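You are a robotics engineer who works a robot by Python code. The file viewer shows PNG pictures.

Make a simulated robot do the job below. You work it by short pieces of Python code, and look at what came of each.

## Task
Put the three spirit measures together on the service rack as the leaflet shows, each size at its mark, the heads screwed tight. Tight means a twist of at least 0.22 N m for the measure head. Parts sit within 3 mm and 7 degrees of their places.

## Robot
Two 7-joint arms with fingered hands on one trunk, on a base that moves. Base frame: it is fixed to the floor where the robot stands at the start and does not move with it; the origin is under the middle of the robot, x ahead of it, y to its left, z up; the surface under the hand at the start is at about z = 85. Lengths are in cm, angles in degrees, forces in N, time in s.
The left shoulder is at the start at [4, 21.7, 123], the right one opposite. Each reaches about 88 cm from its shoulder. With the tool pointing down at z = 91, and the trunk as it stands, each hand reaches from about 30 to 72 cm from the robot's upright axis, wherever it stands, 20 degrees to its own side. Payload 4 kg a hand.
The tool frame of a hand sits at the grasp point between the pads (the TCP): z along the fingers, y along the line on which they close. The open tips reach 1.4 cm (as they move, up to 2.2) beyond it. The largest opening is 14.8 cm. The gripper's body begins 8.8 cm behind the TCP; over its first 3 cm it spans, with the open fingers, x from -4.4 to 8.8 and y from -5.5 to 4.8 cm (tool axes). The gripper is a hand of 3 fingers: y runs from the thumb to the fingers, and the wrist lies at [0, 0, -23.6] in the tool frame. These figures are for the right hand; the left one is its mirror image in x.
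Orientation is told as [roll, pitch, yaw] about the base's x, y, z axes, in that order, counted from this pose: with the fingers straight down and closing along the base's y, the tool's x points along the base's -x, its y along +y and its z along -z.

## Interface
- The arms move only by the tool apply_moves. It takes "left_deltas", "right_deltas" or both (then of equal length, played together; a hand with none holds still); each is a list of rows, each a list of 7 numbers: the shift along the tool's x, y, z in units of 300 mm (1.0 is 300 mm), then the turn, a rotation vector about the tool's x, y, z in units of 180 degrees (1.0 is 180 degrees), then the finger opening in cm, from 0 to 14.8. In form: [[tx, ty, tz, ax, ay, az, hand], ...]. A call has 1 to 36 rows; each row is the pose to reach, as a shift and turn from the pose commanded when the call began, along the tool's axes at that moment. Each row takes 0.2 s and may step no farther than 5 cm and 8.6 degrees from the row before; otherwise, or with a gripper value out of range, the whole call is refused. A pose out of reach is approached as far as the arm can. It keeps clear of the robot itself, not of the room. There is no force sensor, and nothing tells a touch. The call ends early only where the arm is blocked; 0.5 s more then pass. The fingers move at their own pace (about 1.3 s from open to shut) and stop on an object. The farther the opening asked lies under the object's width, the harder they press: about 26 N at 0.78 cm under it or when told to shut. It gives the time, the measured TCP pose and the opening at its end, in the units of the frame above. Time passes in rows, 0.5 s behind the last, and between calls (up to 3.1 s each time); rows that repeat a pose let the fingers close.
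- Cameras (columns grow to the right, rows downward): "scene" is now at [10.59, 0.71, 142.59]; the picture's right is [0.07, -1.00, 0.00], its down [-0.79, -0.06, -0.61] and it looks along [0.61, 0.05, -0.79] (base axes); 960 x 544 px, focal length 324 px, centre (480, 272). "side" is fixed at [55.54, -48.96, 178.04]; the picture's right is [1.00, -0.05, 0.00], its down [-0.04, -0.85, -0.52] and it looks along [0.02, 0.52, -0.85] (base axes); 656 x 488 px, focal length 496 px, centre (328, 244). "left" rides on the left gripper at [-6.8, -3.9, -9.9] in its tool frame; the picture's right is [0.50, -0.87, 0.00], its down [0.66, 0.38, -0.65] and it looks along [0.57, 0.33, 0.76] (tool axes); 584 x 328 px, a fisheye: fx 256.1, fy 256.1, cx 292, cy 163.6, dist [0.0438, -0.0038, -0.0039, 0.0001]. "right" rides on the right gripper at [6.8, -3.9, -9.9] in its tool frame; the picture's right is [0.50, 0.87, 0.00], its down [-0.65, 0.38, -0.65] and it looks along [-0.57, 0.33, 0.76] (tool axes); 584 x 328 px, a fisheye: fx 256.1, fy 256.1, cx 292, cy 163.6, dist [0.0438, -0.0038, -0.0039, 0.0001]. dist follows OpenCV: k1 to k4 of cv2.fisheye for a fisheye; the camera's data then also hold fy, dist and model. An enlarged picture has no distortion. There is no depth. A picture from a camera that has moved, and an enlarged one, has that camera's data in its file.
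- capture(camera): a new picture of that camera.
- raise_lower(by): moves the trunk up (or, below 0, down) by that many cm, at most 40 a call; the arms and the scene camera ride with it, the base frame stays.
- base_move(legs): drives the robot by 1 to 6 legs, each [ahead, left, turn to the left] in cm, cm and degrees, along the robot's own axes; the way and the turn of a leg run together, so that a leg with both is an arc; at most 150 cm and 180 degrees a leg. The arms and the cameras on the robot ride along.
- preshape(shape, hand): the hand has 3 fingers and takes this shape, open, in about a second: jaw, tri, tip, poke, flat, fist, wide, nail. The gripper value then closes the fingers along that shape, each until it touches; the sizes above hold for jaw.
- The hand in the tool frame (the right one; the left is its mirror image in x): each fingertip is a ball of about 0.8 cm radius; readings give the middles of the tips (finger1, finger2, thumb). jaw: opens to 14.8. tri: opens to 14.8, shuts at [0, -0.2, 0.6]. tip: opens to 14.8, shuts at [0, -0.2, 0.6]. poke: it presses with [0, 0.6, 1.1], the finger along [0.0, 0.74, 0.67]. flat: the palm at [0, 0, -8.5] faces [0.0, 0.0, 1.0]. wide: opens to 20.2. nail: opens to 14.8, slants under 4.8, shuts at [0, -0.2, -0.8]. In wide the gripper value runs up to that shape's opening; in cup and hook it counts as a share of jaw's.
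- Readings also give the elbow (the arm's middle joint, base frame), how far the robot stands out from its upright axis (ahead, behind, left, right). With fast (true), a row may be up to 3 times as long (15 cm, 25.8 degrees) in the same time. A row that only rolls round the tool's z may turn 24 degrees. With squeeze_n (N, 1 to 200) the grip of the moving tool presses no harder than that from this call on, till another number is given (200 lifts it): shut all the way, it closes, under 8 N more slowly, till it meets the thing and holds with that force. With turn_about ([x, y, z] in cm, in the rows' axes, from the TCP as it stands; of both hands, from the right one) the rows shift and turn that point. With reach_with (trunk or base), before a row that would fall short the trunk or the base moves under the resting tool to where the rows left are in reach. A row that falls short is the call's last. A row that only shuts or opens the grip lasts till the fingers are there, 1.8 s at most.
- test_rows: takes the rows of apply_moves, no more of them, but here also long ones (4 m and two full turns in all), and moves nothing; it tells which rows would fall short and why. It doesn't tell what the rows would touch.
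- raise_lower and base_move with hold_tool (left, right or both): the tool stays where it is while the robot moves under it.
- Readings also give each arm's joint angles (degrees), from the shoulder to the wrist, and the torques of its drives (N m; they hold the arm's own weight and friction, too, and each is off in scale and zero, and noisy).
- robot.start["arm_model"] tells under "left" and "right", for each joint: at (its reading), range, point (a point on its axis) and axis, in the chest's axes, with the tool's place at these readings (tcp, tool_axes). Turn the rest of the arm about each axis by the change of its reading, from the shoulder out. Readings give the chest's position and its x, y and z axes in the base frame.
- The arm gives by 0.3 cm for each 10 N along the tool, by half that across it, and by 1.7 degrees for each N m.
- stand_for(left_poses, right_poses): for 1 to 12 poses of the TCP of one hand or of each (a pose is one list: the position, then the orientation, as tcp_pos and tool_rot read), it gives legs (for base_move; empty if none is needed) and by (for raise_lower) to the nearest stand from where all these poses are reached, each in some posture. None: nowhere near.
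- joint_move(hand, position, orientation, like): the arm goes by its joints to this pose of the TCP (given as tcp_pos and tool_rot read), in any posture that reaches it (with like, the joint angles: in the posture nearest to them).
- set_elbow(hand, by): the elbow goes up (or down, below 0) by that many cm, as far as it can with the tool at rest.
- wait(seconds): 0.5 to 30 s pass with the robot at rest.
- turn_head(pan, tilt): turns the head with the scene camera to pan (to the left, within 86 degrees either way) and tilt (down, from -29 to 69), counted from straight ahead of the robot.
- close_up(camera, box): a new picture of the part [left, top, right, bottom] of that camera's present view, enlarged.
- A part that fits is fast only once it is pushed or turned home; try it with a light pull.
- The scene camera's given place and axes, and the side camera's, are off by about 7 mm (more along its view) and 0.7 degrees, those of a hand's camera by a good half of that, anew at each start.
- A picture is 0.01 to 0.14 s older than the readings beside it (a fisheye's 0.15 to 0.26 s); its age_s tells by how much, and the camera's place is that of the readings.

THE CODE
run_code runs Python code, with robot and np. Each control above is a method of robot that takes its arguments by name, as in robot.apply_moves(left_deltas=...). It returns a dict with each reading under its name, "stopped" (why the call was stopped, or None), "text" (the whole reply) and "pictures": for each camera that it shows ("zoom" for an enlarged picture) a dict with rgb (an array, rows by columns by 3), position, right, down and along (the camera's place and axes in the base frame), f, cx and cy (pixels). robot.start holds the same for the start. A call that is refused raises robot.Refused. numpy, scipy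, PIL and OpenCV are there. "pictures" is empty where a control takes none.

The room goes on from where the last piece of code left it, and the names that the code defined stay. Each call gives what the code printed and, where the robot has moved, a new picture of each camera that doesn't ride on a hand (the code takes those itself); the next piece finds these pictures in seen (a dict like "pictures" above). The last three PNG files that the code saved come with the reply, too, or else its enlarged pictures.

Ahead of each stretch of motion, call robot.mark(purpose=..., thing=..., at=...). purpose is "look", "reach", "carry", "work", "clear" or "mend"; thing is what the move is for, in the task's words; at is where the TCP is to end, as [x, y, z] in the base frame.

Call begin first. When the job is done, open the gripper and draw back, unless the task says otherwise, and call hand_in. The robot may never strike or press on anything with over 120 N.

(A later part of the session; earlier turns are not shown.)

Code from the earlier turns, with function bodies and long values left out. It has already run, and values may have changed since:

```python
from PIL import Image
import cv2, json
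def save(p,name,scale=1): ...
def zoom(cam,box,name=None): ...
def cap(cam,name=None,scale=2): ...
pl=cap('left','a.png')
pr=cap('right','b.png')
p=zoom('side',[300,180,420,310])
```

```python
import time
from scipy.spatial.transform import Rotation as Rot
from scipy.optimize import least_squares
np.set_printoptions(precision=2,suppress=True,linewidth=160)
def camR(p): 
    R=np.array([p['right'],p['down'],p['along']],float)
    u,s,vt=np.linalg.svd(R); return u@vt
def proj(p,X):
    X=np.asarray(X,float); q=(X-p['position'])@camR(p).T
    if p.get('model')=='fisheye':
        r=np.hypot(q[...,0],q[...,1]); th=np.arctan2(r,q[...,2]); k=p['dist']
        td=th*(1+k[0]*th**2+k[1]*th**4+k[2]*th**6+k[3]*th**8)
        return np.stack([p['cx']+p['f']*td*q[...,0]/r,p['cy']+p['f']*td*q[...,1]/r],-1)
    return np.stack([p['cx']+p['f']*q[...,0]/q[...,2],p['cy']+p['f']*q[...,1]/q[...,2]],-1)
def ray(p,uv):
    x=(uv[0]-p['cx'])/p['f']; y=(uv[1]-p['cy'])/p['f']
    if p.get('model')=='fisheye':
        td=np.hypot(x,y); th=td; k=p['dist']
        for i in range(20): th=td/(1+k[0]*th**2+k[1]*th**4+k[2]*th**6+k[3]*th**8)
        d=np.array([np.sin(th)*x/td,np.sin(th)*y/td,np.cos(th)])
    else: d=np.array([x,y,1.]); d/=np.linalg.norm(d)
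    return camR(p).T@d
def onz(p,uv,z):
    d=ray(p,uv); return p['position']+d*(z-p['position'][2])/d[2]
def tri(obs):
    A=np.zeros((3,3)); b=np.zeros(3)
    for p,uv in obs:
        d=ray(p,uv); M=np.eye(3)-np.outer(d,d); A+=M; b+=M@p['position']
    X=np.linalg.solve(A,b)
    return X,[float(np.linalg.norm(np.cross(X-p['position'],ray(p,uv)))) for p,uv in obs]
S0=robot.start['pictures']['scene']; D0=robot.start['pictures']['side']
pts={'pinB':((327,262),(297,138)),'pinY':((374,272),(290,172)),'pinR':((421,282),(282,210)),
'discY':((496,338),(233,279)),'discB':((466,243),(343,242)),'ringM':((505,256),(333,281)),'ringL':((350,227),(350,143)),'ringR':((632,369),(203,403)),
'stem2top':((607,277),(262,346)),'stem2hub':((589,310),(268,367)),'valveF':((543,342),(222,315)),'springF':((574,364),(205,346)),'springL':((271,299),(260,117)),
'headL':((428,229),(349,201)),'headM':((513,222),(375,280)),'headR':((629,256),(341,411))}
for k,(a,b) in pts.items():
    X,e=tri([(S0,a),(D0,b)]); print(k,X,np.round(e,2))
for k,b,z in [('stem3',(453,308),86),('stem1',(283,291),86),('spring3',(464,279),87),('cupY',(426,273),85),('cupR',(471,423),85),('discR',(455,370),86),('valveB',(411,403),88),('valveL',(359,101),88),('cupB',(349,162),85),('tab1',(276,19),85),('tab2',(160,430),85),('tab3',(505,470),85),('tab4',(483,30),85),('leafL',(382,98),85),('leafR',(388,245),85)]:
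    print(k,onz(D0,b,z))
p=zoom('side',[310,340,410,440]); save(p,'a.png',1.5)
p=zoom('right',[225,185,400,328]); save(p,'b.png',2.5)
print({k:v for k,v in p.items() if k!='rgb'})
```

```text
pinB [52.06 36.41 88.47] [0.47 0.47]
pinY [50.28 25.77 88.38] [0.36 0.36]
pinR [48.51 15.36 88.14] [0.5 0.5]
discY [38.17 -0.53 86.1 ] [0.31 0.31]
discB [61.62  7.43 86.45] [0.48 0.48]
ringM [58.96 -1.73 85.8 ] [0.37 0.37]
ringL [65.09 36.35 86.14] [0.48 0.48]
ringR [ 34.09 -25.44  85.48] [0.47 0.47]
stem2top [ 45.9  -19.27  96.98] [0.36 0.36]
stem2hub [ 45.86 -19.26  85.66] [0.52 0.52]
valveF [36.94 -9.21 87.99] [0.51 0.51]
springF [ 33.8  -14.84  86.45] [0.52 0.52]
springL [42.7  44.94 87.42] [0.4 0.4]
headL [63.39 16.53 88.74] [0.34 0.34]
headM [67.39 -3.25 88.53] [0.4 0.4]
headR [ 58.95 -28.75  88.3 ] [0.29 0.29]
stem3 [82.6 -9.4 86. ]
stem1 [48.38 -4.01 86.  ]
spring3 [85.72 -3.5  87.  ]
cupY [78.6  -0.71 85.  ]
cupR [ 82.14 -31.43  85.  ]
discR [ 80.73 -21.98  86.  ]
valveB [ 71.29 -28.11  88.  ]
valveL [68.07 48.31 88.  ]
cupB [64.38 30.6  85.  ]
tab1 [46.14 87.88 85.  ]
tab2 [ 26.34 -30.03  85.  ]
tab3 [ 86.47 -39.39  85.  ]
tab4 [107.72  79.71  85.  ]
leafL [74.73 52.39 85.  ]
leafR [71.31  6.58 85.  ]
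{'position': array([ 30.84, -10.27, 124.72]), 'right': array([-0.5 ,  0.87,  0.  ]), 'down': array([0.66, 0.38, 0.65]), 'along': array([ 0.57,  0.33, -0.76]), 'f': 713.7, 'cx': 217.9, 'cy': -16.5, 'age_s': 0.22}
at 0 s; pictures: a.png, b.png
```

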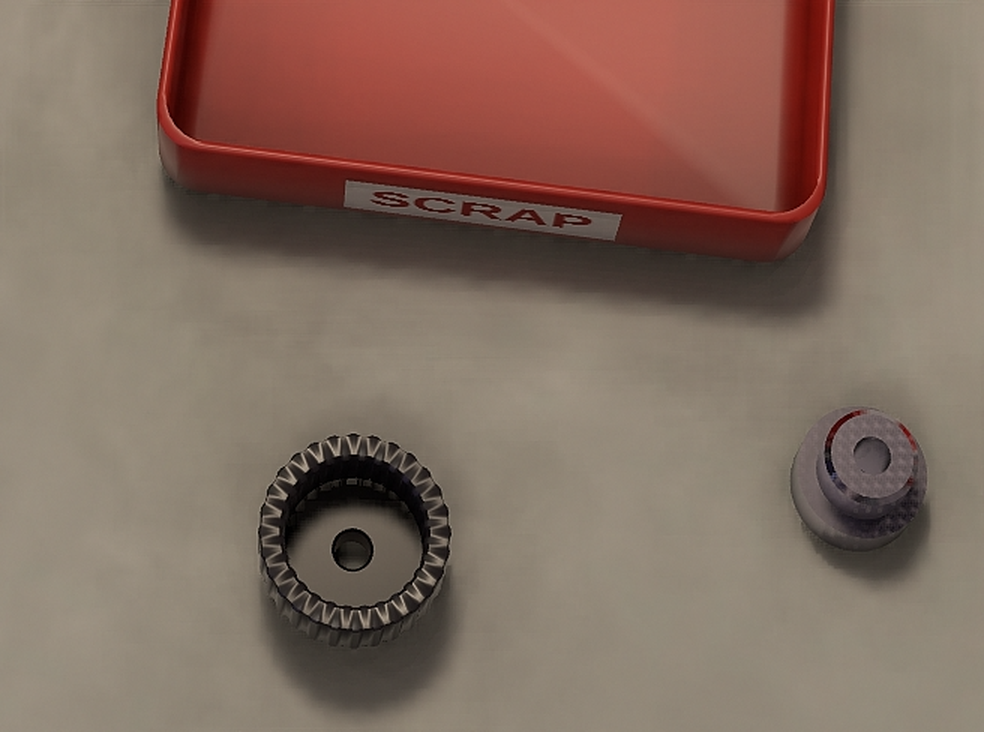

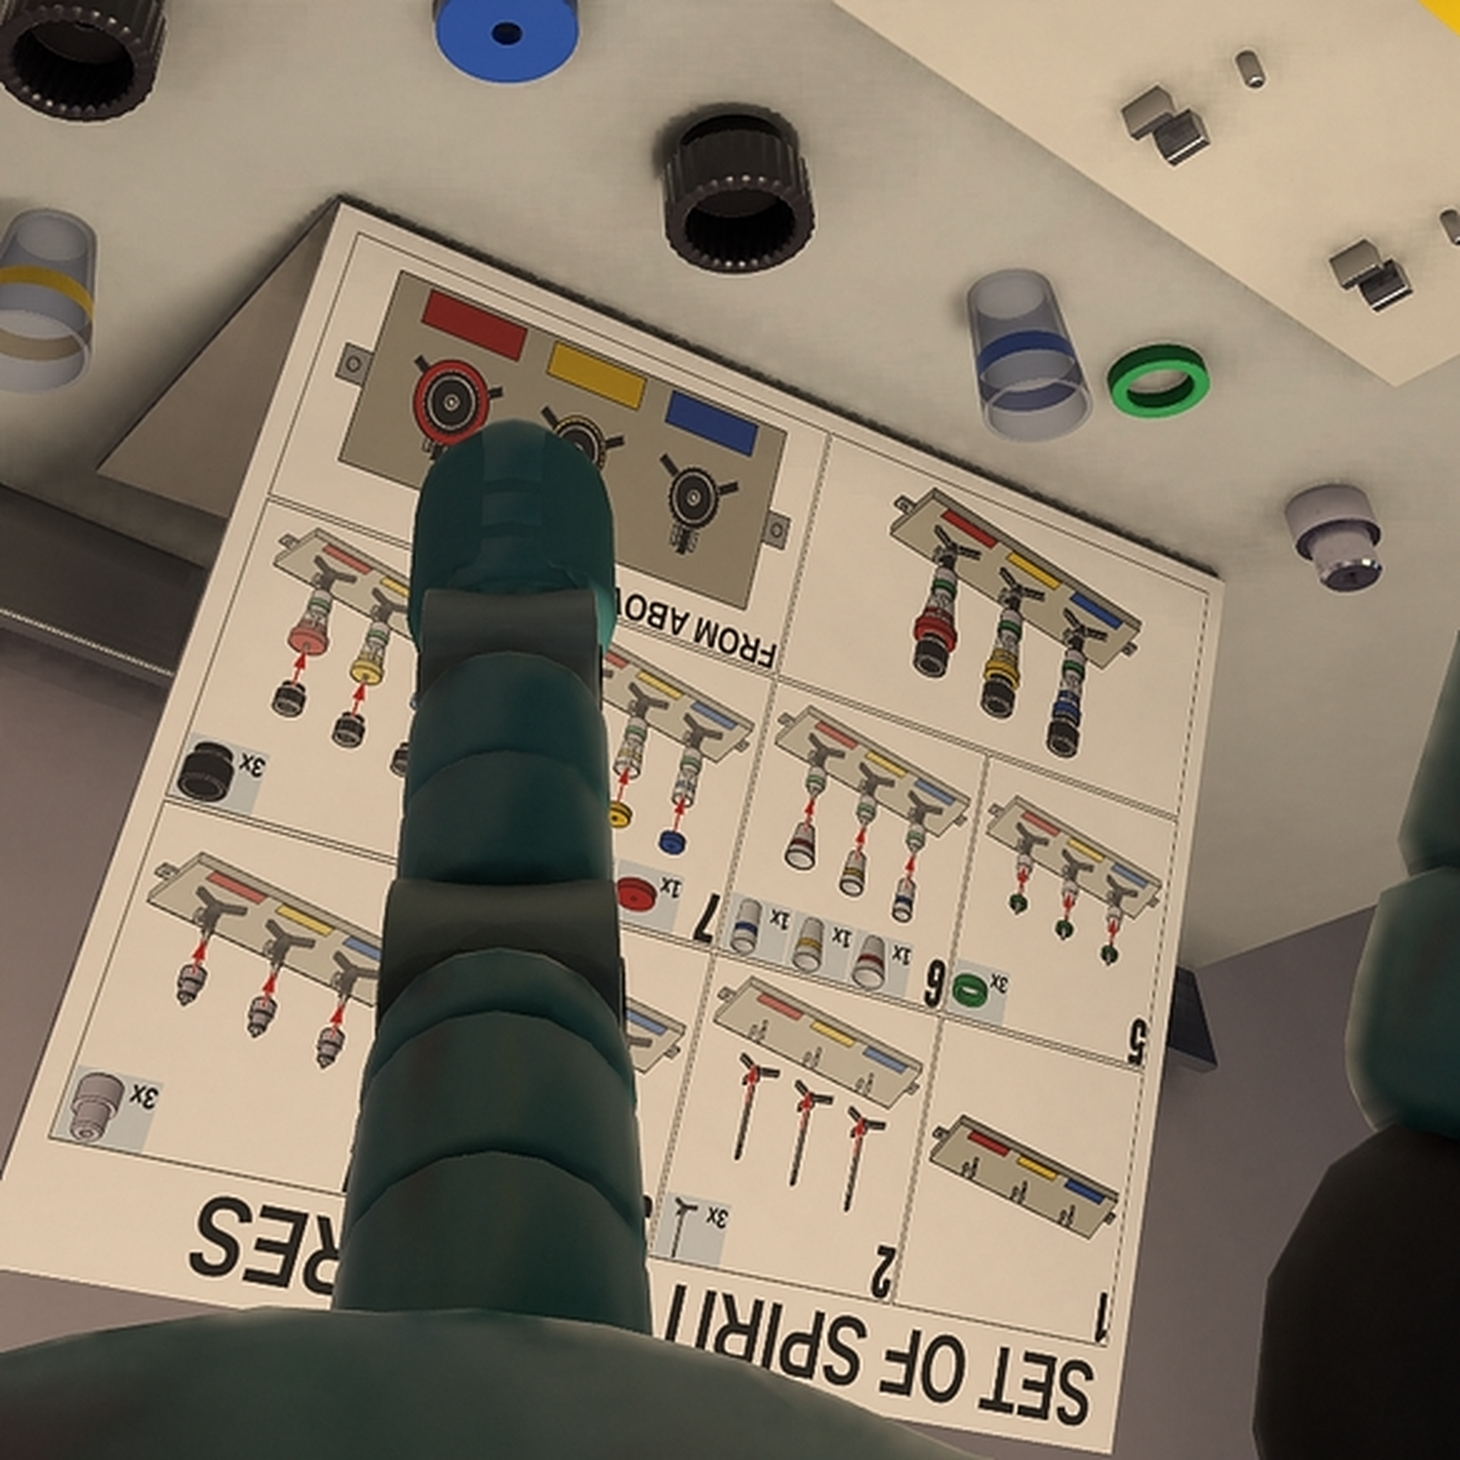

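```python
p=zoom('right',[332,232,385,275]); im=Image.fromarray(p['rgb']).rotate(180).resize((1460,820),Image.LANCZOS) if p['rgb'].shape[1]>p['rgb'].shape[0] else Image.fromarray(p['rgb']).rotate(180).resize((1200,1200),Image.LANCZOS); im.save('a.png'); print(p['rgb'].shape,p['f'])
p=zoom('right',[322,262,380,300]); im=Image.fromarray(p['rgb']).rotate(180); im=im.resize((im.width*2,im.height*2),Image.LANCZOS); im.save('b.png'); print(p['rgb'].shape,p['f'])
p=zoom('scene',[355,128,435,175]); save(p,'c.png',1.6); print(p['f'])
```

```text
(584, 584, 3) 2178.6
(584, 584, 3) 2178.6
3748.1
at 0 s; pictures: a.png, b.png, c.png
```

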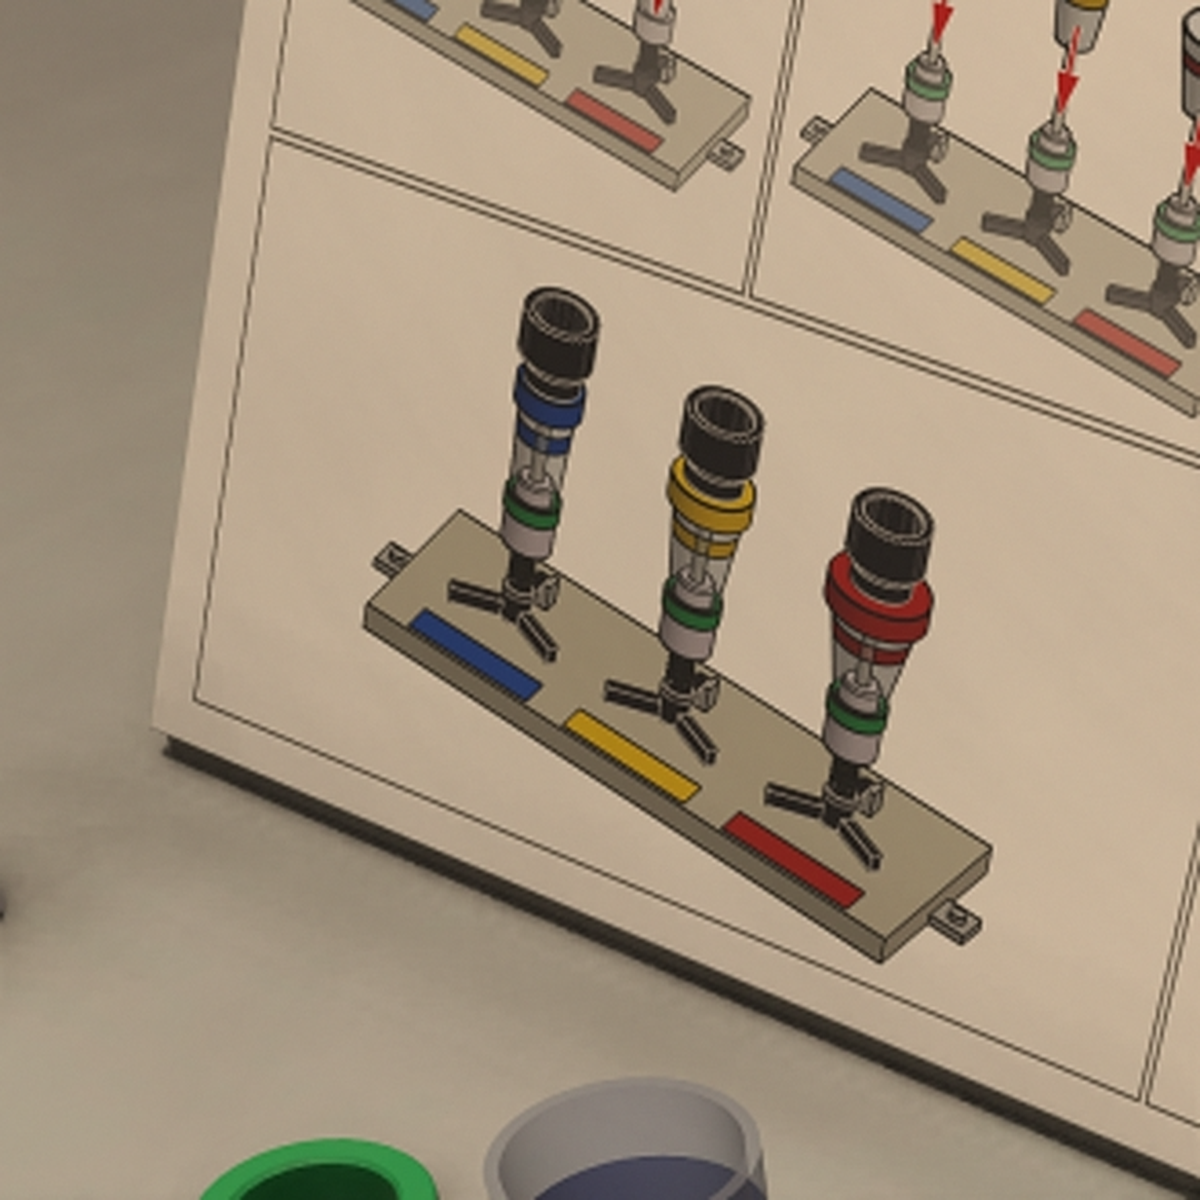

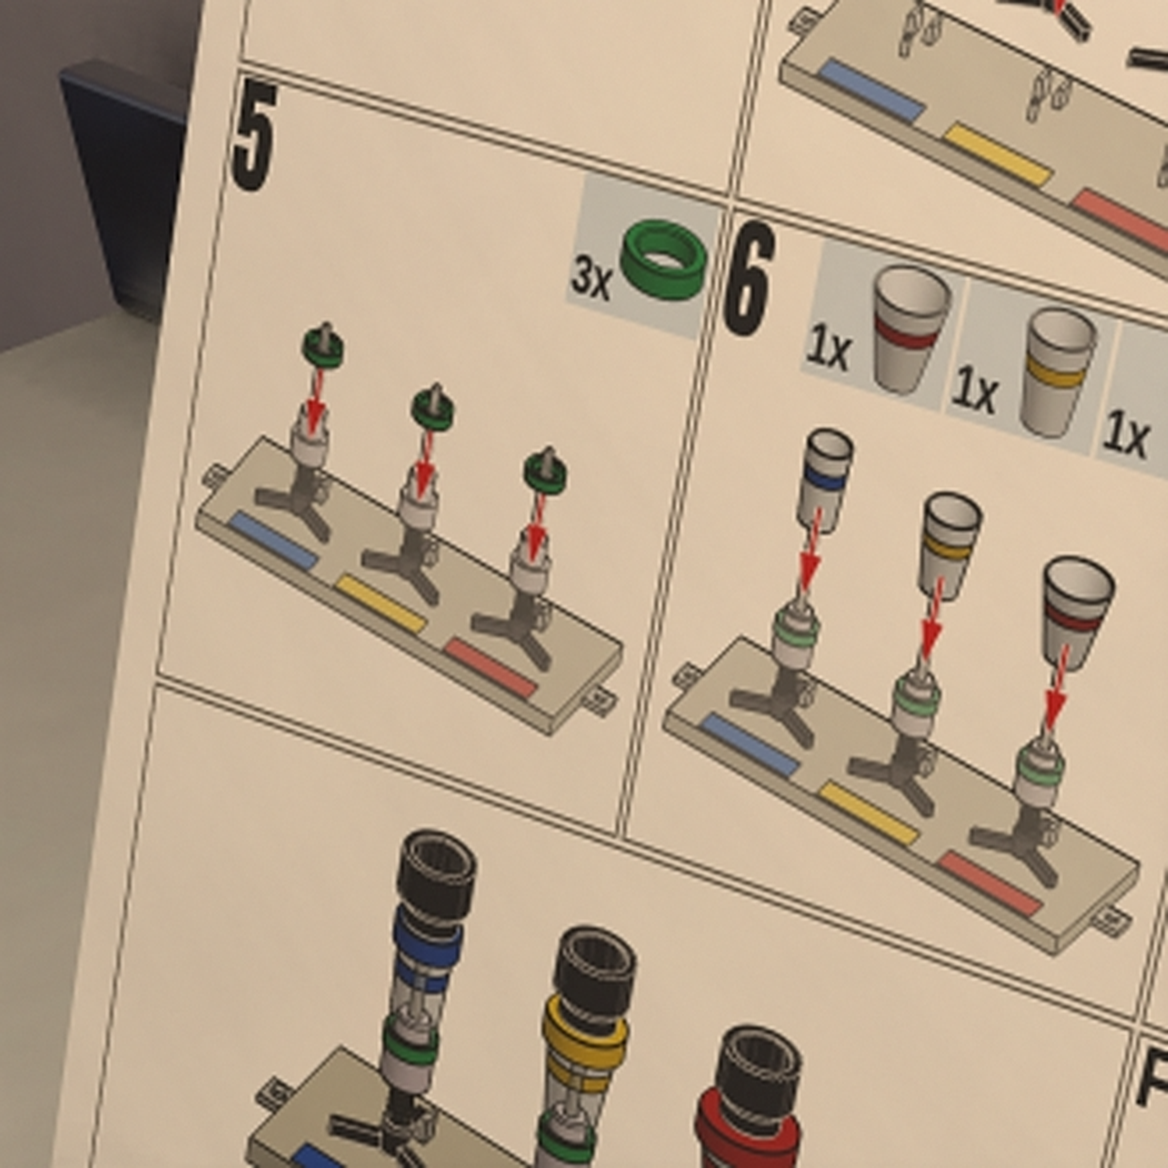

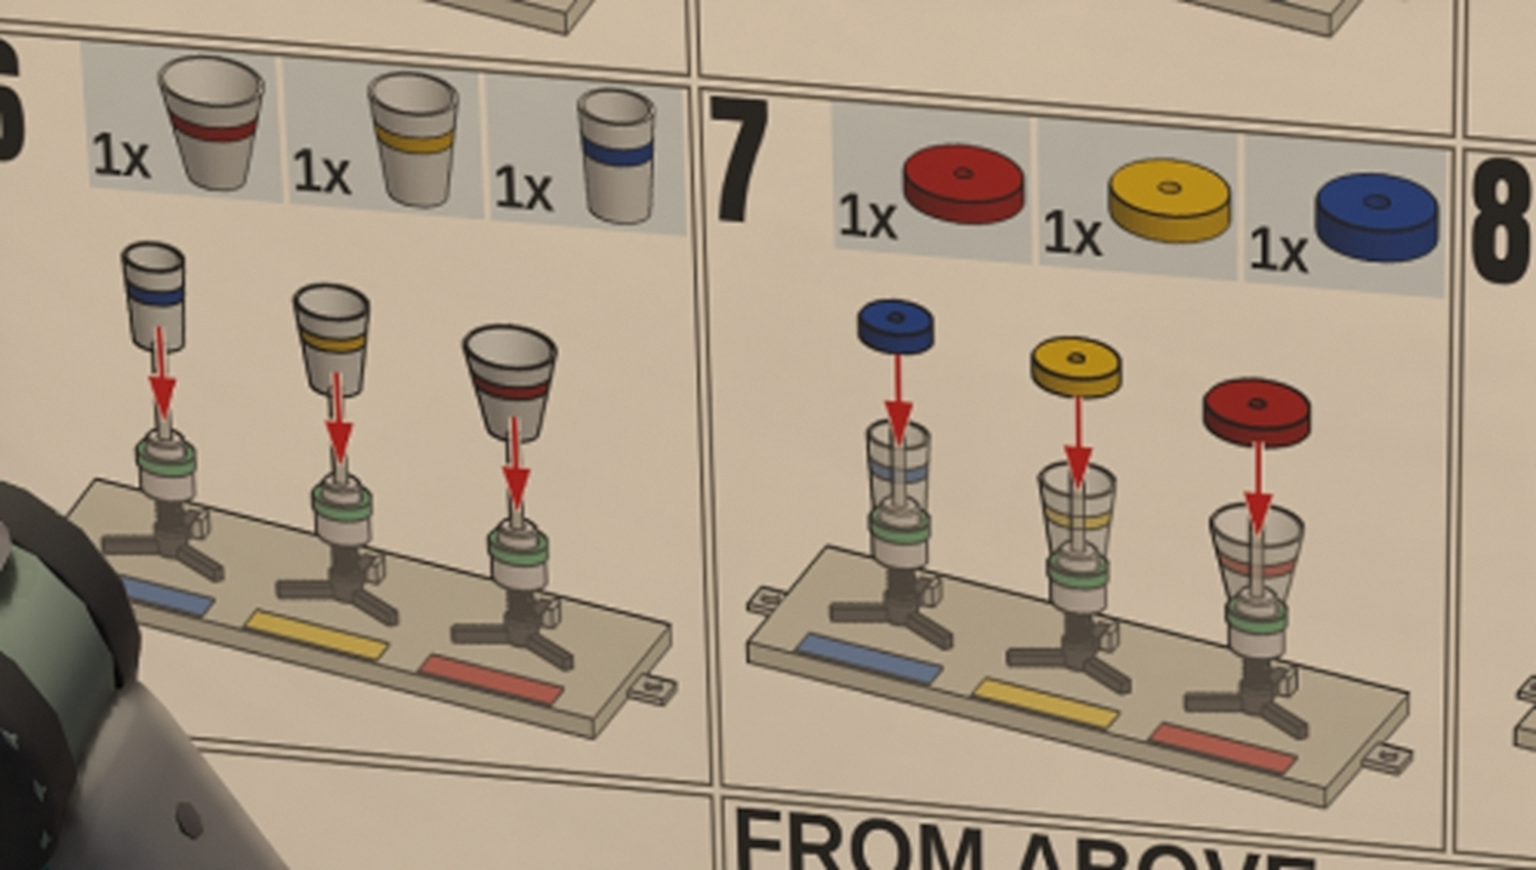

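```python
from PIL import ImageDraw
SHOTS=[]
STATE={'id':0,'r':robot.start}
CAL={c:np.zeros(6) for c in ['scene','side','left','right']}   # rotvec (rad, cam frame), shift (cm, cam frame)
POSEC={}  # (cam,state)->6
SIZE={'scene':(960,544),'side':(656,488),'left':(584,328),'right':(584,328)}
def corr(p,c=None,d=None):
    """corrected camera"""
    c=CAL[p['cam']] if c is None else c
    d=POSEC.get((p['cam'],p['state']),np.zeros(6)) if d is None else d
    R=camR(p); v=c+d
    R2=Rot.from_rotvec(v[:3]).as_matrix().T@R
    q={k:p[k] for k in p if k!='rgb'}
    q['position']=p['position']+R.T@v[3:]; q['right'],q['down'],q['along']=R2
    return q
FULL={}
def full(cam):
    key=(cam,STATE['id'])
    if key not in FULL:
        p=cap(cam); p['cam']=cam; p['state']=STATE['id']; FULL[key]=p
    return FULL[key]
def look(cam,X,size):
    p=corr(full(cam)); X=np.asarray(X,float)
    c=proj(p,X); d=X-p['position']; dist=np.linalg.norm(d)
    a=np.cross(d,[0.3,0.2,1]); a/=np.linalg.norm(a); b=np.cross(d/dist,a)
    uv=proj(p,np.array([X+(np.cos(t)*a+np.sin(t)*b)*size/2 for t in np.linspace(0,6.28,12)]))
    W,H=SIZE[cam]
    box=[max(0,uv[:,0].min()),max(0,uv[:,1].min()),min(W,uv[:,0].max()),min(H,uv[:,1].max())]
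    box=[int(np.floor(box[0])),int(np.floor(box[1])),int(np.ceil(box[2])),int(np.ceil(box[3]))]
    if box[2]-box[0]<3 or box[3]-box[1]<3: return None
    z=zoom(cam,box); z['cam']=cam; z['state']=STATE['id']; z['id']=len(SHOTS); z['rd']=STATE['r']; SHOTS.append(z)
    return z
def montage(ims,name,cols=3,cell=520,labels=None):
    rows=(len(ims)+cols-1)//cols
    M=Image.new('RGB',(cols*cell,rows*cell))
    for i,im in enumerate(ims):
        if isinstance(im,dict): im=Image.fromarray(im['rgb'])
        elif isinstance(im,np.ndarray): im=Image.fromarray(im)
        s=cell/max(im.size); im=im.resize((int(im.width*s),int(im.height*s)),Image.LANCZOS)
        if labels: ImageDraw.Draw(im).text((4,4),str(labels[i]),fill=(255,255,0))
        M.paste(im,((i%cols)*cell,(i//cols)*cell))
    M.save(name)
lab0={'B':onz(S0,(314,284),86.8),'Y':onz(S0,(360,295),86.8),'R':onz(S0,(411,307),86.8)}
print(lab0)
LZ={}
for cam in CAL:
    for k,X in lab0.items():
        LZ[cam,k]=look(cam,X,12)
ks=[k for k in LZ if LZ[k] is not None]
montage([LZ[k] for k in ks],'a.png',cols=3,cell=450,labels=ks)
print([(k,LZ[k]['f'],LZ[k]['rgb'].shape) for k in ks])
```

```text
{'B': array([47.63, 38.64, 86.8 ]), 'Y': array([45.63, 28.11, 86.8 ]), 'R': array([43.57, 17.04, 86.8 ])}
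[(('scene', 'B'), 3037.2, (544, 960, 3)), (('scene', 'Y'), 2985.7, (544, 960, 3)), (('scene', 'R'), 2936.0, (544, 960, 3)), (('side', 'B'), 4935.8, (488, 656, 3)), (('side', 'Y'), 4742.3, (488, 656, 3)), (('side', 'R'), 4478.8, (488, 656, 3)), (('left', 'B'), 1355.5, (584, 584, 3)), (('left', 'Y'), 1556.2, (584, 584, 3)), (('left', 'R'), 1578.7, (584, 584, 3)), (('right', 'B'), 2147.3, (584, 584, 3)), (('right', 'Y'), 2080.2, (584, 584, 3)), (('right', 'R'), 1977.2, (584, 584, 3))]
at 0 s; pictures: a.png
```

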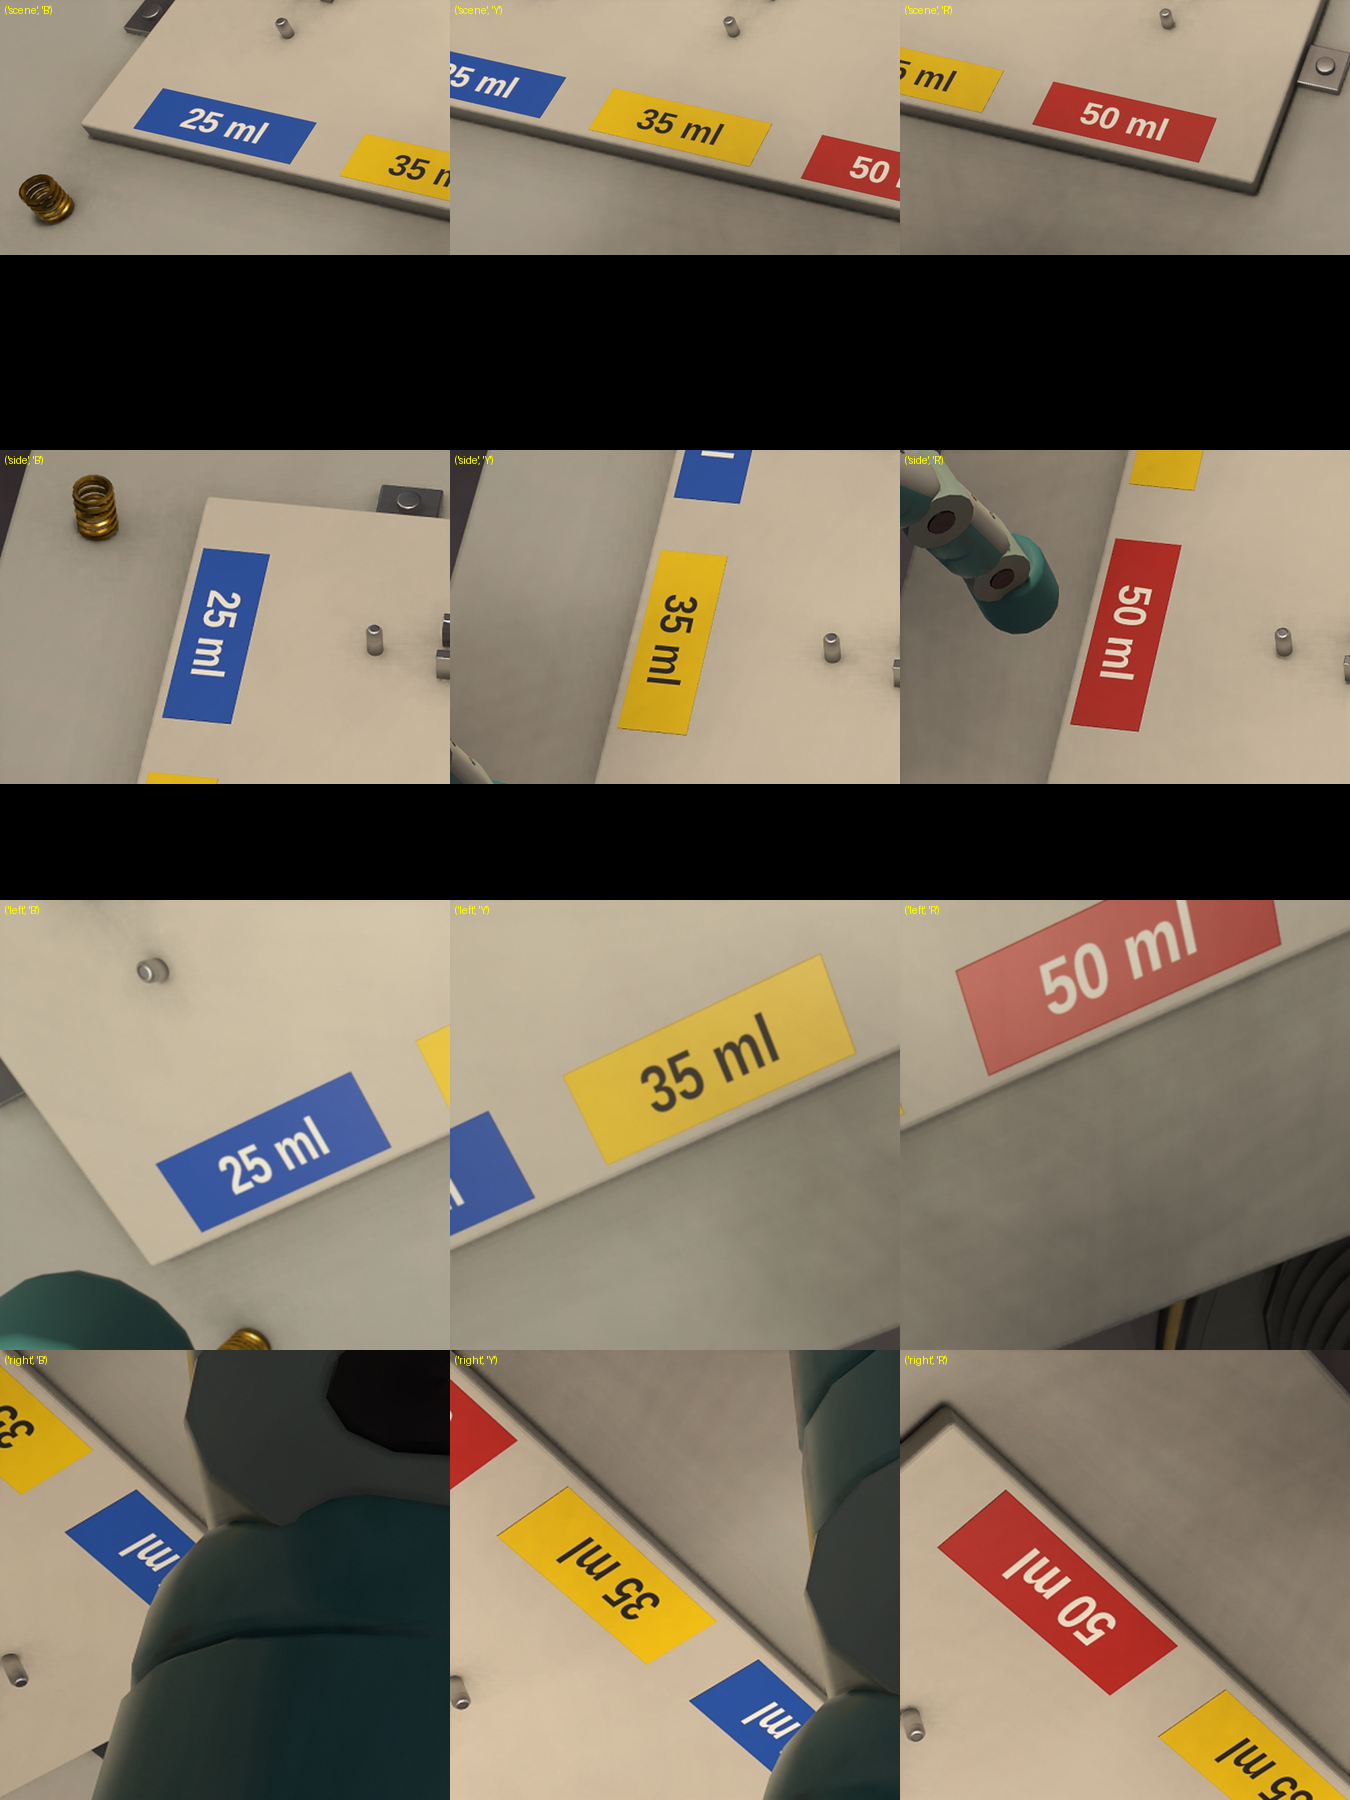

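```python
from scipy.ndimage import map_coordinates, gaussian_filter
OBS=[]  # (name, shot, uv, sigma_px)
def chroma(rgb,k):
    f=rgb.astype(float); r,g,b=f[...,0],f[...,1],f[...,2]; s=r+g+b+1
    if k=='B': return (b-r)/s
    if k=='Y': return (np.minimum(r,g)-b)/s
    if k=='R': return (r-g)/s
    if k=='G': return (g-r)/s
THR={'B':0.10,'Y':0.19,'R':0.2,'G':0.1}
def samp(img,uv): return map_coordinates(img,[uv[...,1]-0.5,uv[...,0]-0.5],order=1,mode='nearest')
def edge_line(z,A,B,k,w=7):
    f=z['rgb'].astype(float)
    ch={'B':f[...,0],'Y':f[...,2],'R':f[...,1]}[k]
    d=(B-A)/np.linalg.norm(B-A); n=np.array([-d[1],d[0]])
    ts=np.linspace(0.08,0.92,30); s=np.arange(-w,w+.01,.25); P=[]
    H,W=ch.shape
    for t in ts:
        c=A+(B-A)*t
        if not(w<c[0]<W-w and w<c[1]<H-w): continue
        v=samp(ch,c+s[:,None]*n); a,b=v[:6].mean(),v[-6:].mean()
        if abs(a-b)<25 or max(a,b)<90: continue
        u=(v-a)/(b-a); i=np.argmax(u>0.5)
        if i==0: continue
        P.append(c+n*(s[i-1]+0.25*(0.5-u[i-1])/(u[i]-u[i-1])))
    if len(P)<8: return None
    P=np.array(P)
    for it in range(3):
        m=P.mean(0); u,sv,vt=np.linalg.svd(P-m); e=(P-m)@vt[1]
        keep=np.abs(e)<max(0.6,2*e.std()); P=P[keep]
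    if e.std()>0.7 or len(P)<8: return None
    return m,vt[0]
def isect(l1,l2):
    t=np.linalg.solve(np.array([l1[1],-l2[1]]).T,l2[0]-l1[0]); return l1[0]+t[0]*l1[1]
def label_corners_auto(z,k):
    m=(chroma(z['rgb'],k)>THR[k]).astype(np.uint8)
    cs,_=cv2.findContours(m,cv2.RETR_EXTERNAL,cv2.CHAIN_APPROX_NONE); c=max(cs,key=cv2.contourArea)
    h=cv2.convexHull(c); ap=cv2.approxPolyDP(h,8,True)[:,0,:].astype(float)+0.5
    if len(ap)!=4: return None
    L=[edge_line(z,ap[i],ap[(i+1)%4],k) for i in range(4)]
    if any(l is None for l in L): return None
    return [isect(L[i-1],L[i]) for i in range(4)]
for (cam,k),z in LZ.items():
    if (cam,k) in [('left','R'),('right','B')]: continue
    C=label_corners_auto(z,k)
    if C is None: print('fail',cam,k); continue
    W=np.array([onz(z,c,86.8) for c in C]); m=W.mean(0)
    ax=np.array([0.985,-0.17,0]); ay=np.array([0.17,0.985,0])
    for c,w in zip(C,W):
        nm='lab%s%d%d'%(k,(w-m)@ax>0,(w-m)@ay>0); OBS.append((nm,z,c,0.5))
print(len(OBS))
P0={'discY':(38.2,-0.5,86.1),'discB':(61.6,7.4,86.4),'discR':(80.7,-22,86),'ringM':(59,-1.7,85.8),'ringL':(65.1,36.3,86.1),'ringR':(34.1,-25.4,85.5),
 'stem2top':(45.9,-19.3,97),'stem1top':(48.4,-4,97),'stem3top':(82.6,-9.4,97),'valveF':(36.9,-9.2,88),'valveB':(71.3,-28.1,88),'valveL':(68.1,48.3,88),
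 'pinB':(52.06,36.4,88),'pinY':(50.3,25.8,88),'pinR':(48.5,15.4,88)}
PZ={}
for cam in ['scene','side','right']:
    for k,X in P0.items():
        try: PZ[cam,k]=look(cam,X,8)
        except Exception as e: print(cam,k,e)
for cam,n in zip(['scene','side','right'],'abc'):
    ks=[k for k in PZ if PZ[k] is not None and k[0]==cam]
    montage([PZ[k] for k in ks],n+'.png',cols=4,cell=400,labels=ks)
```

```text
40
at 0 s; pictures: a.png, b.png, c.png
```

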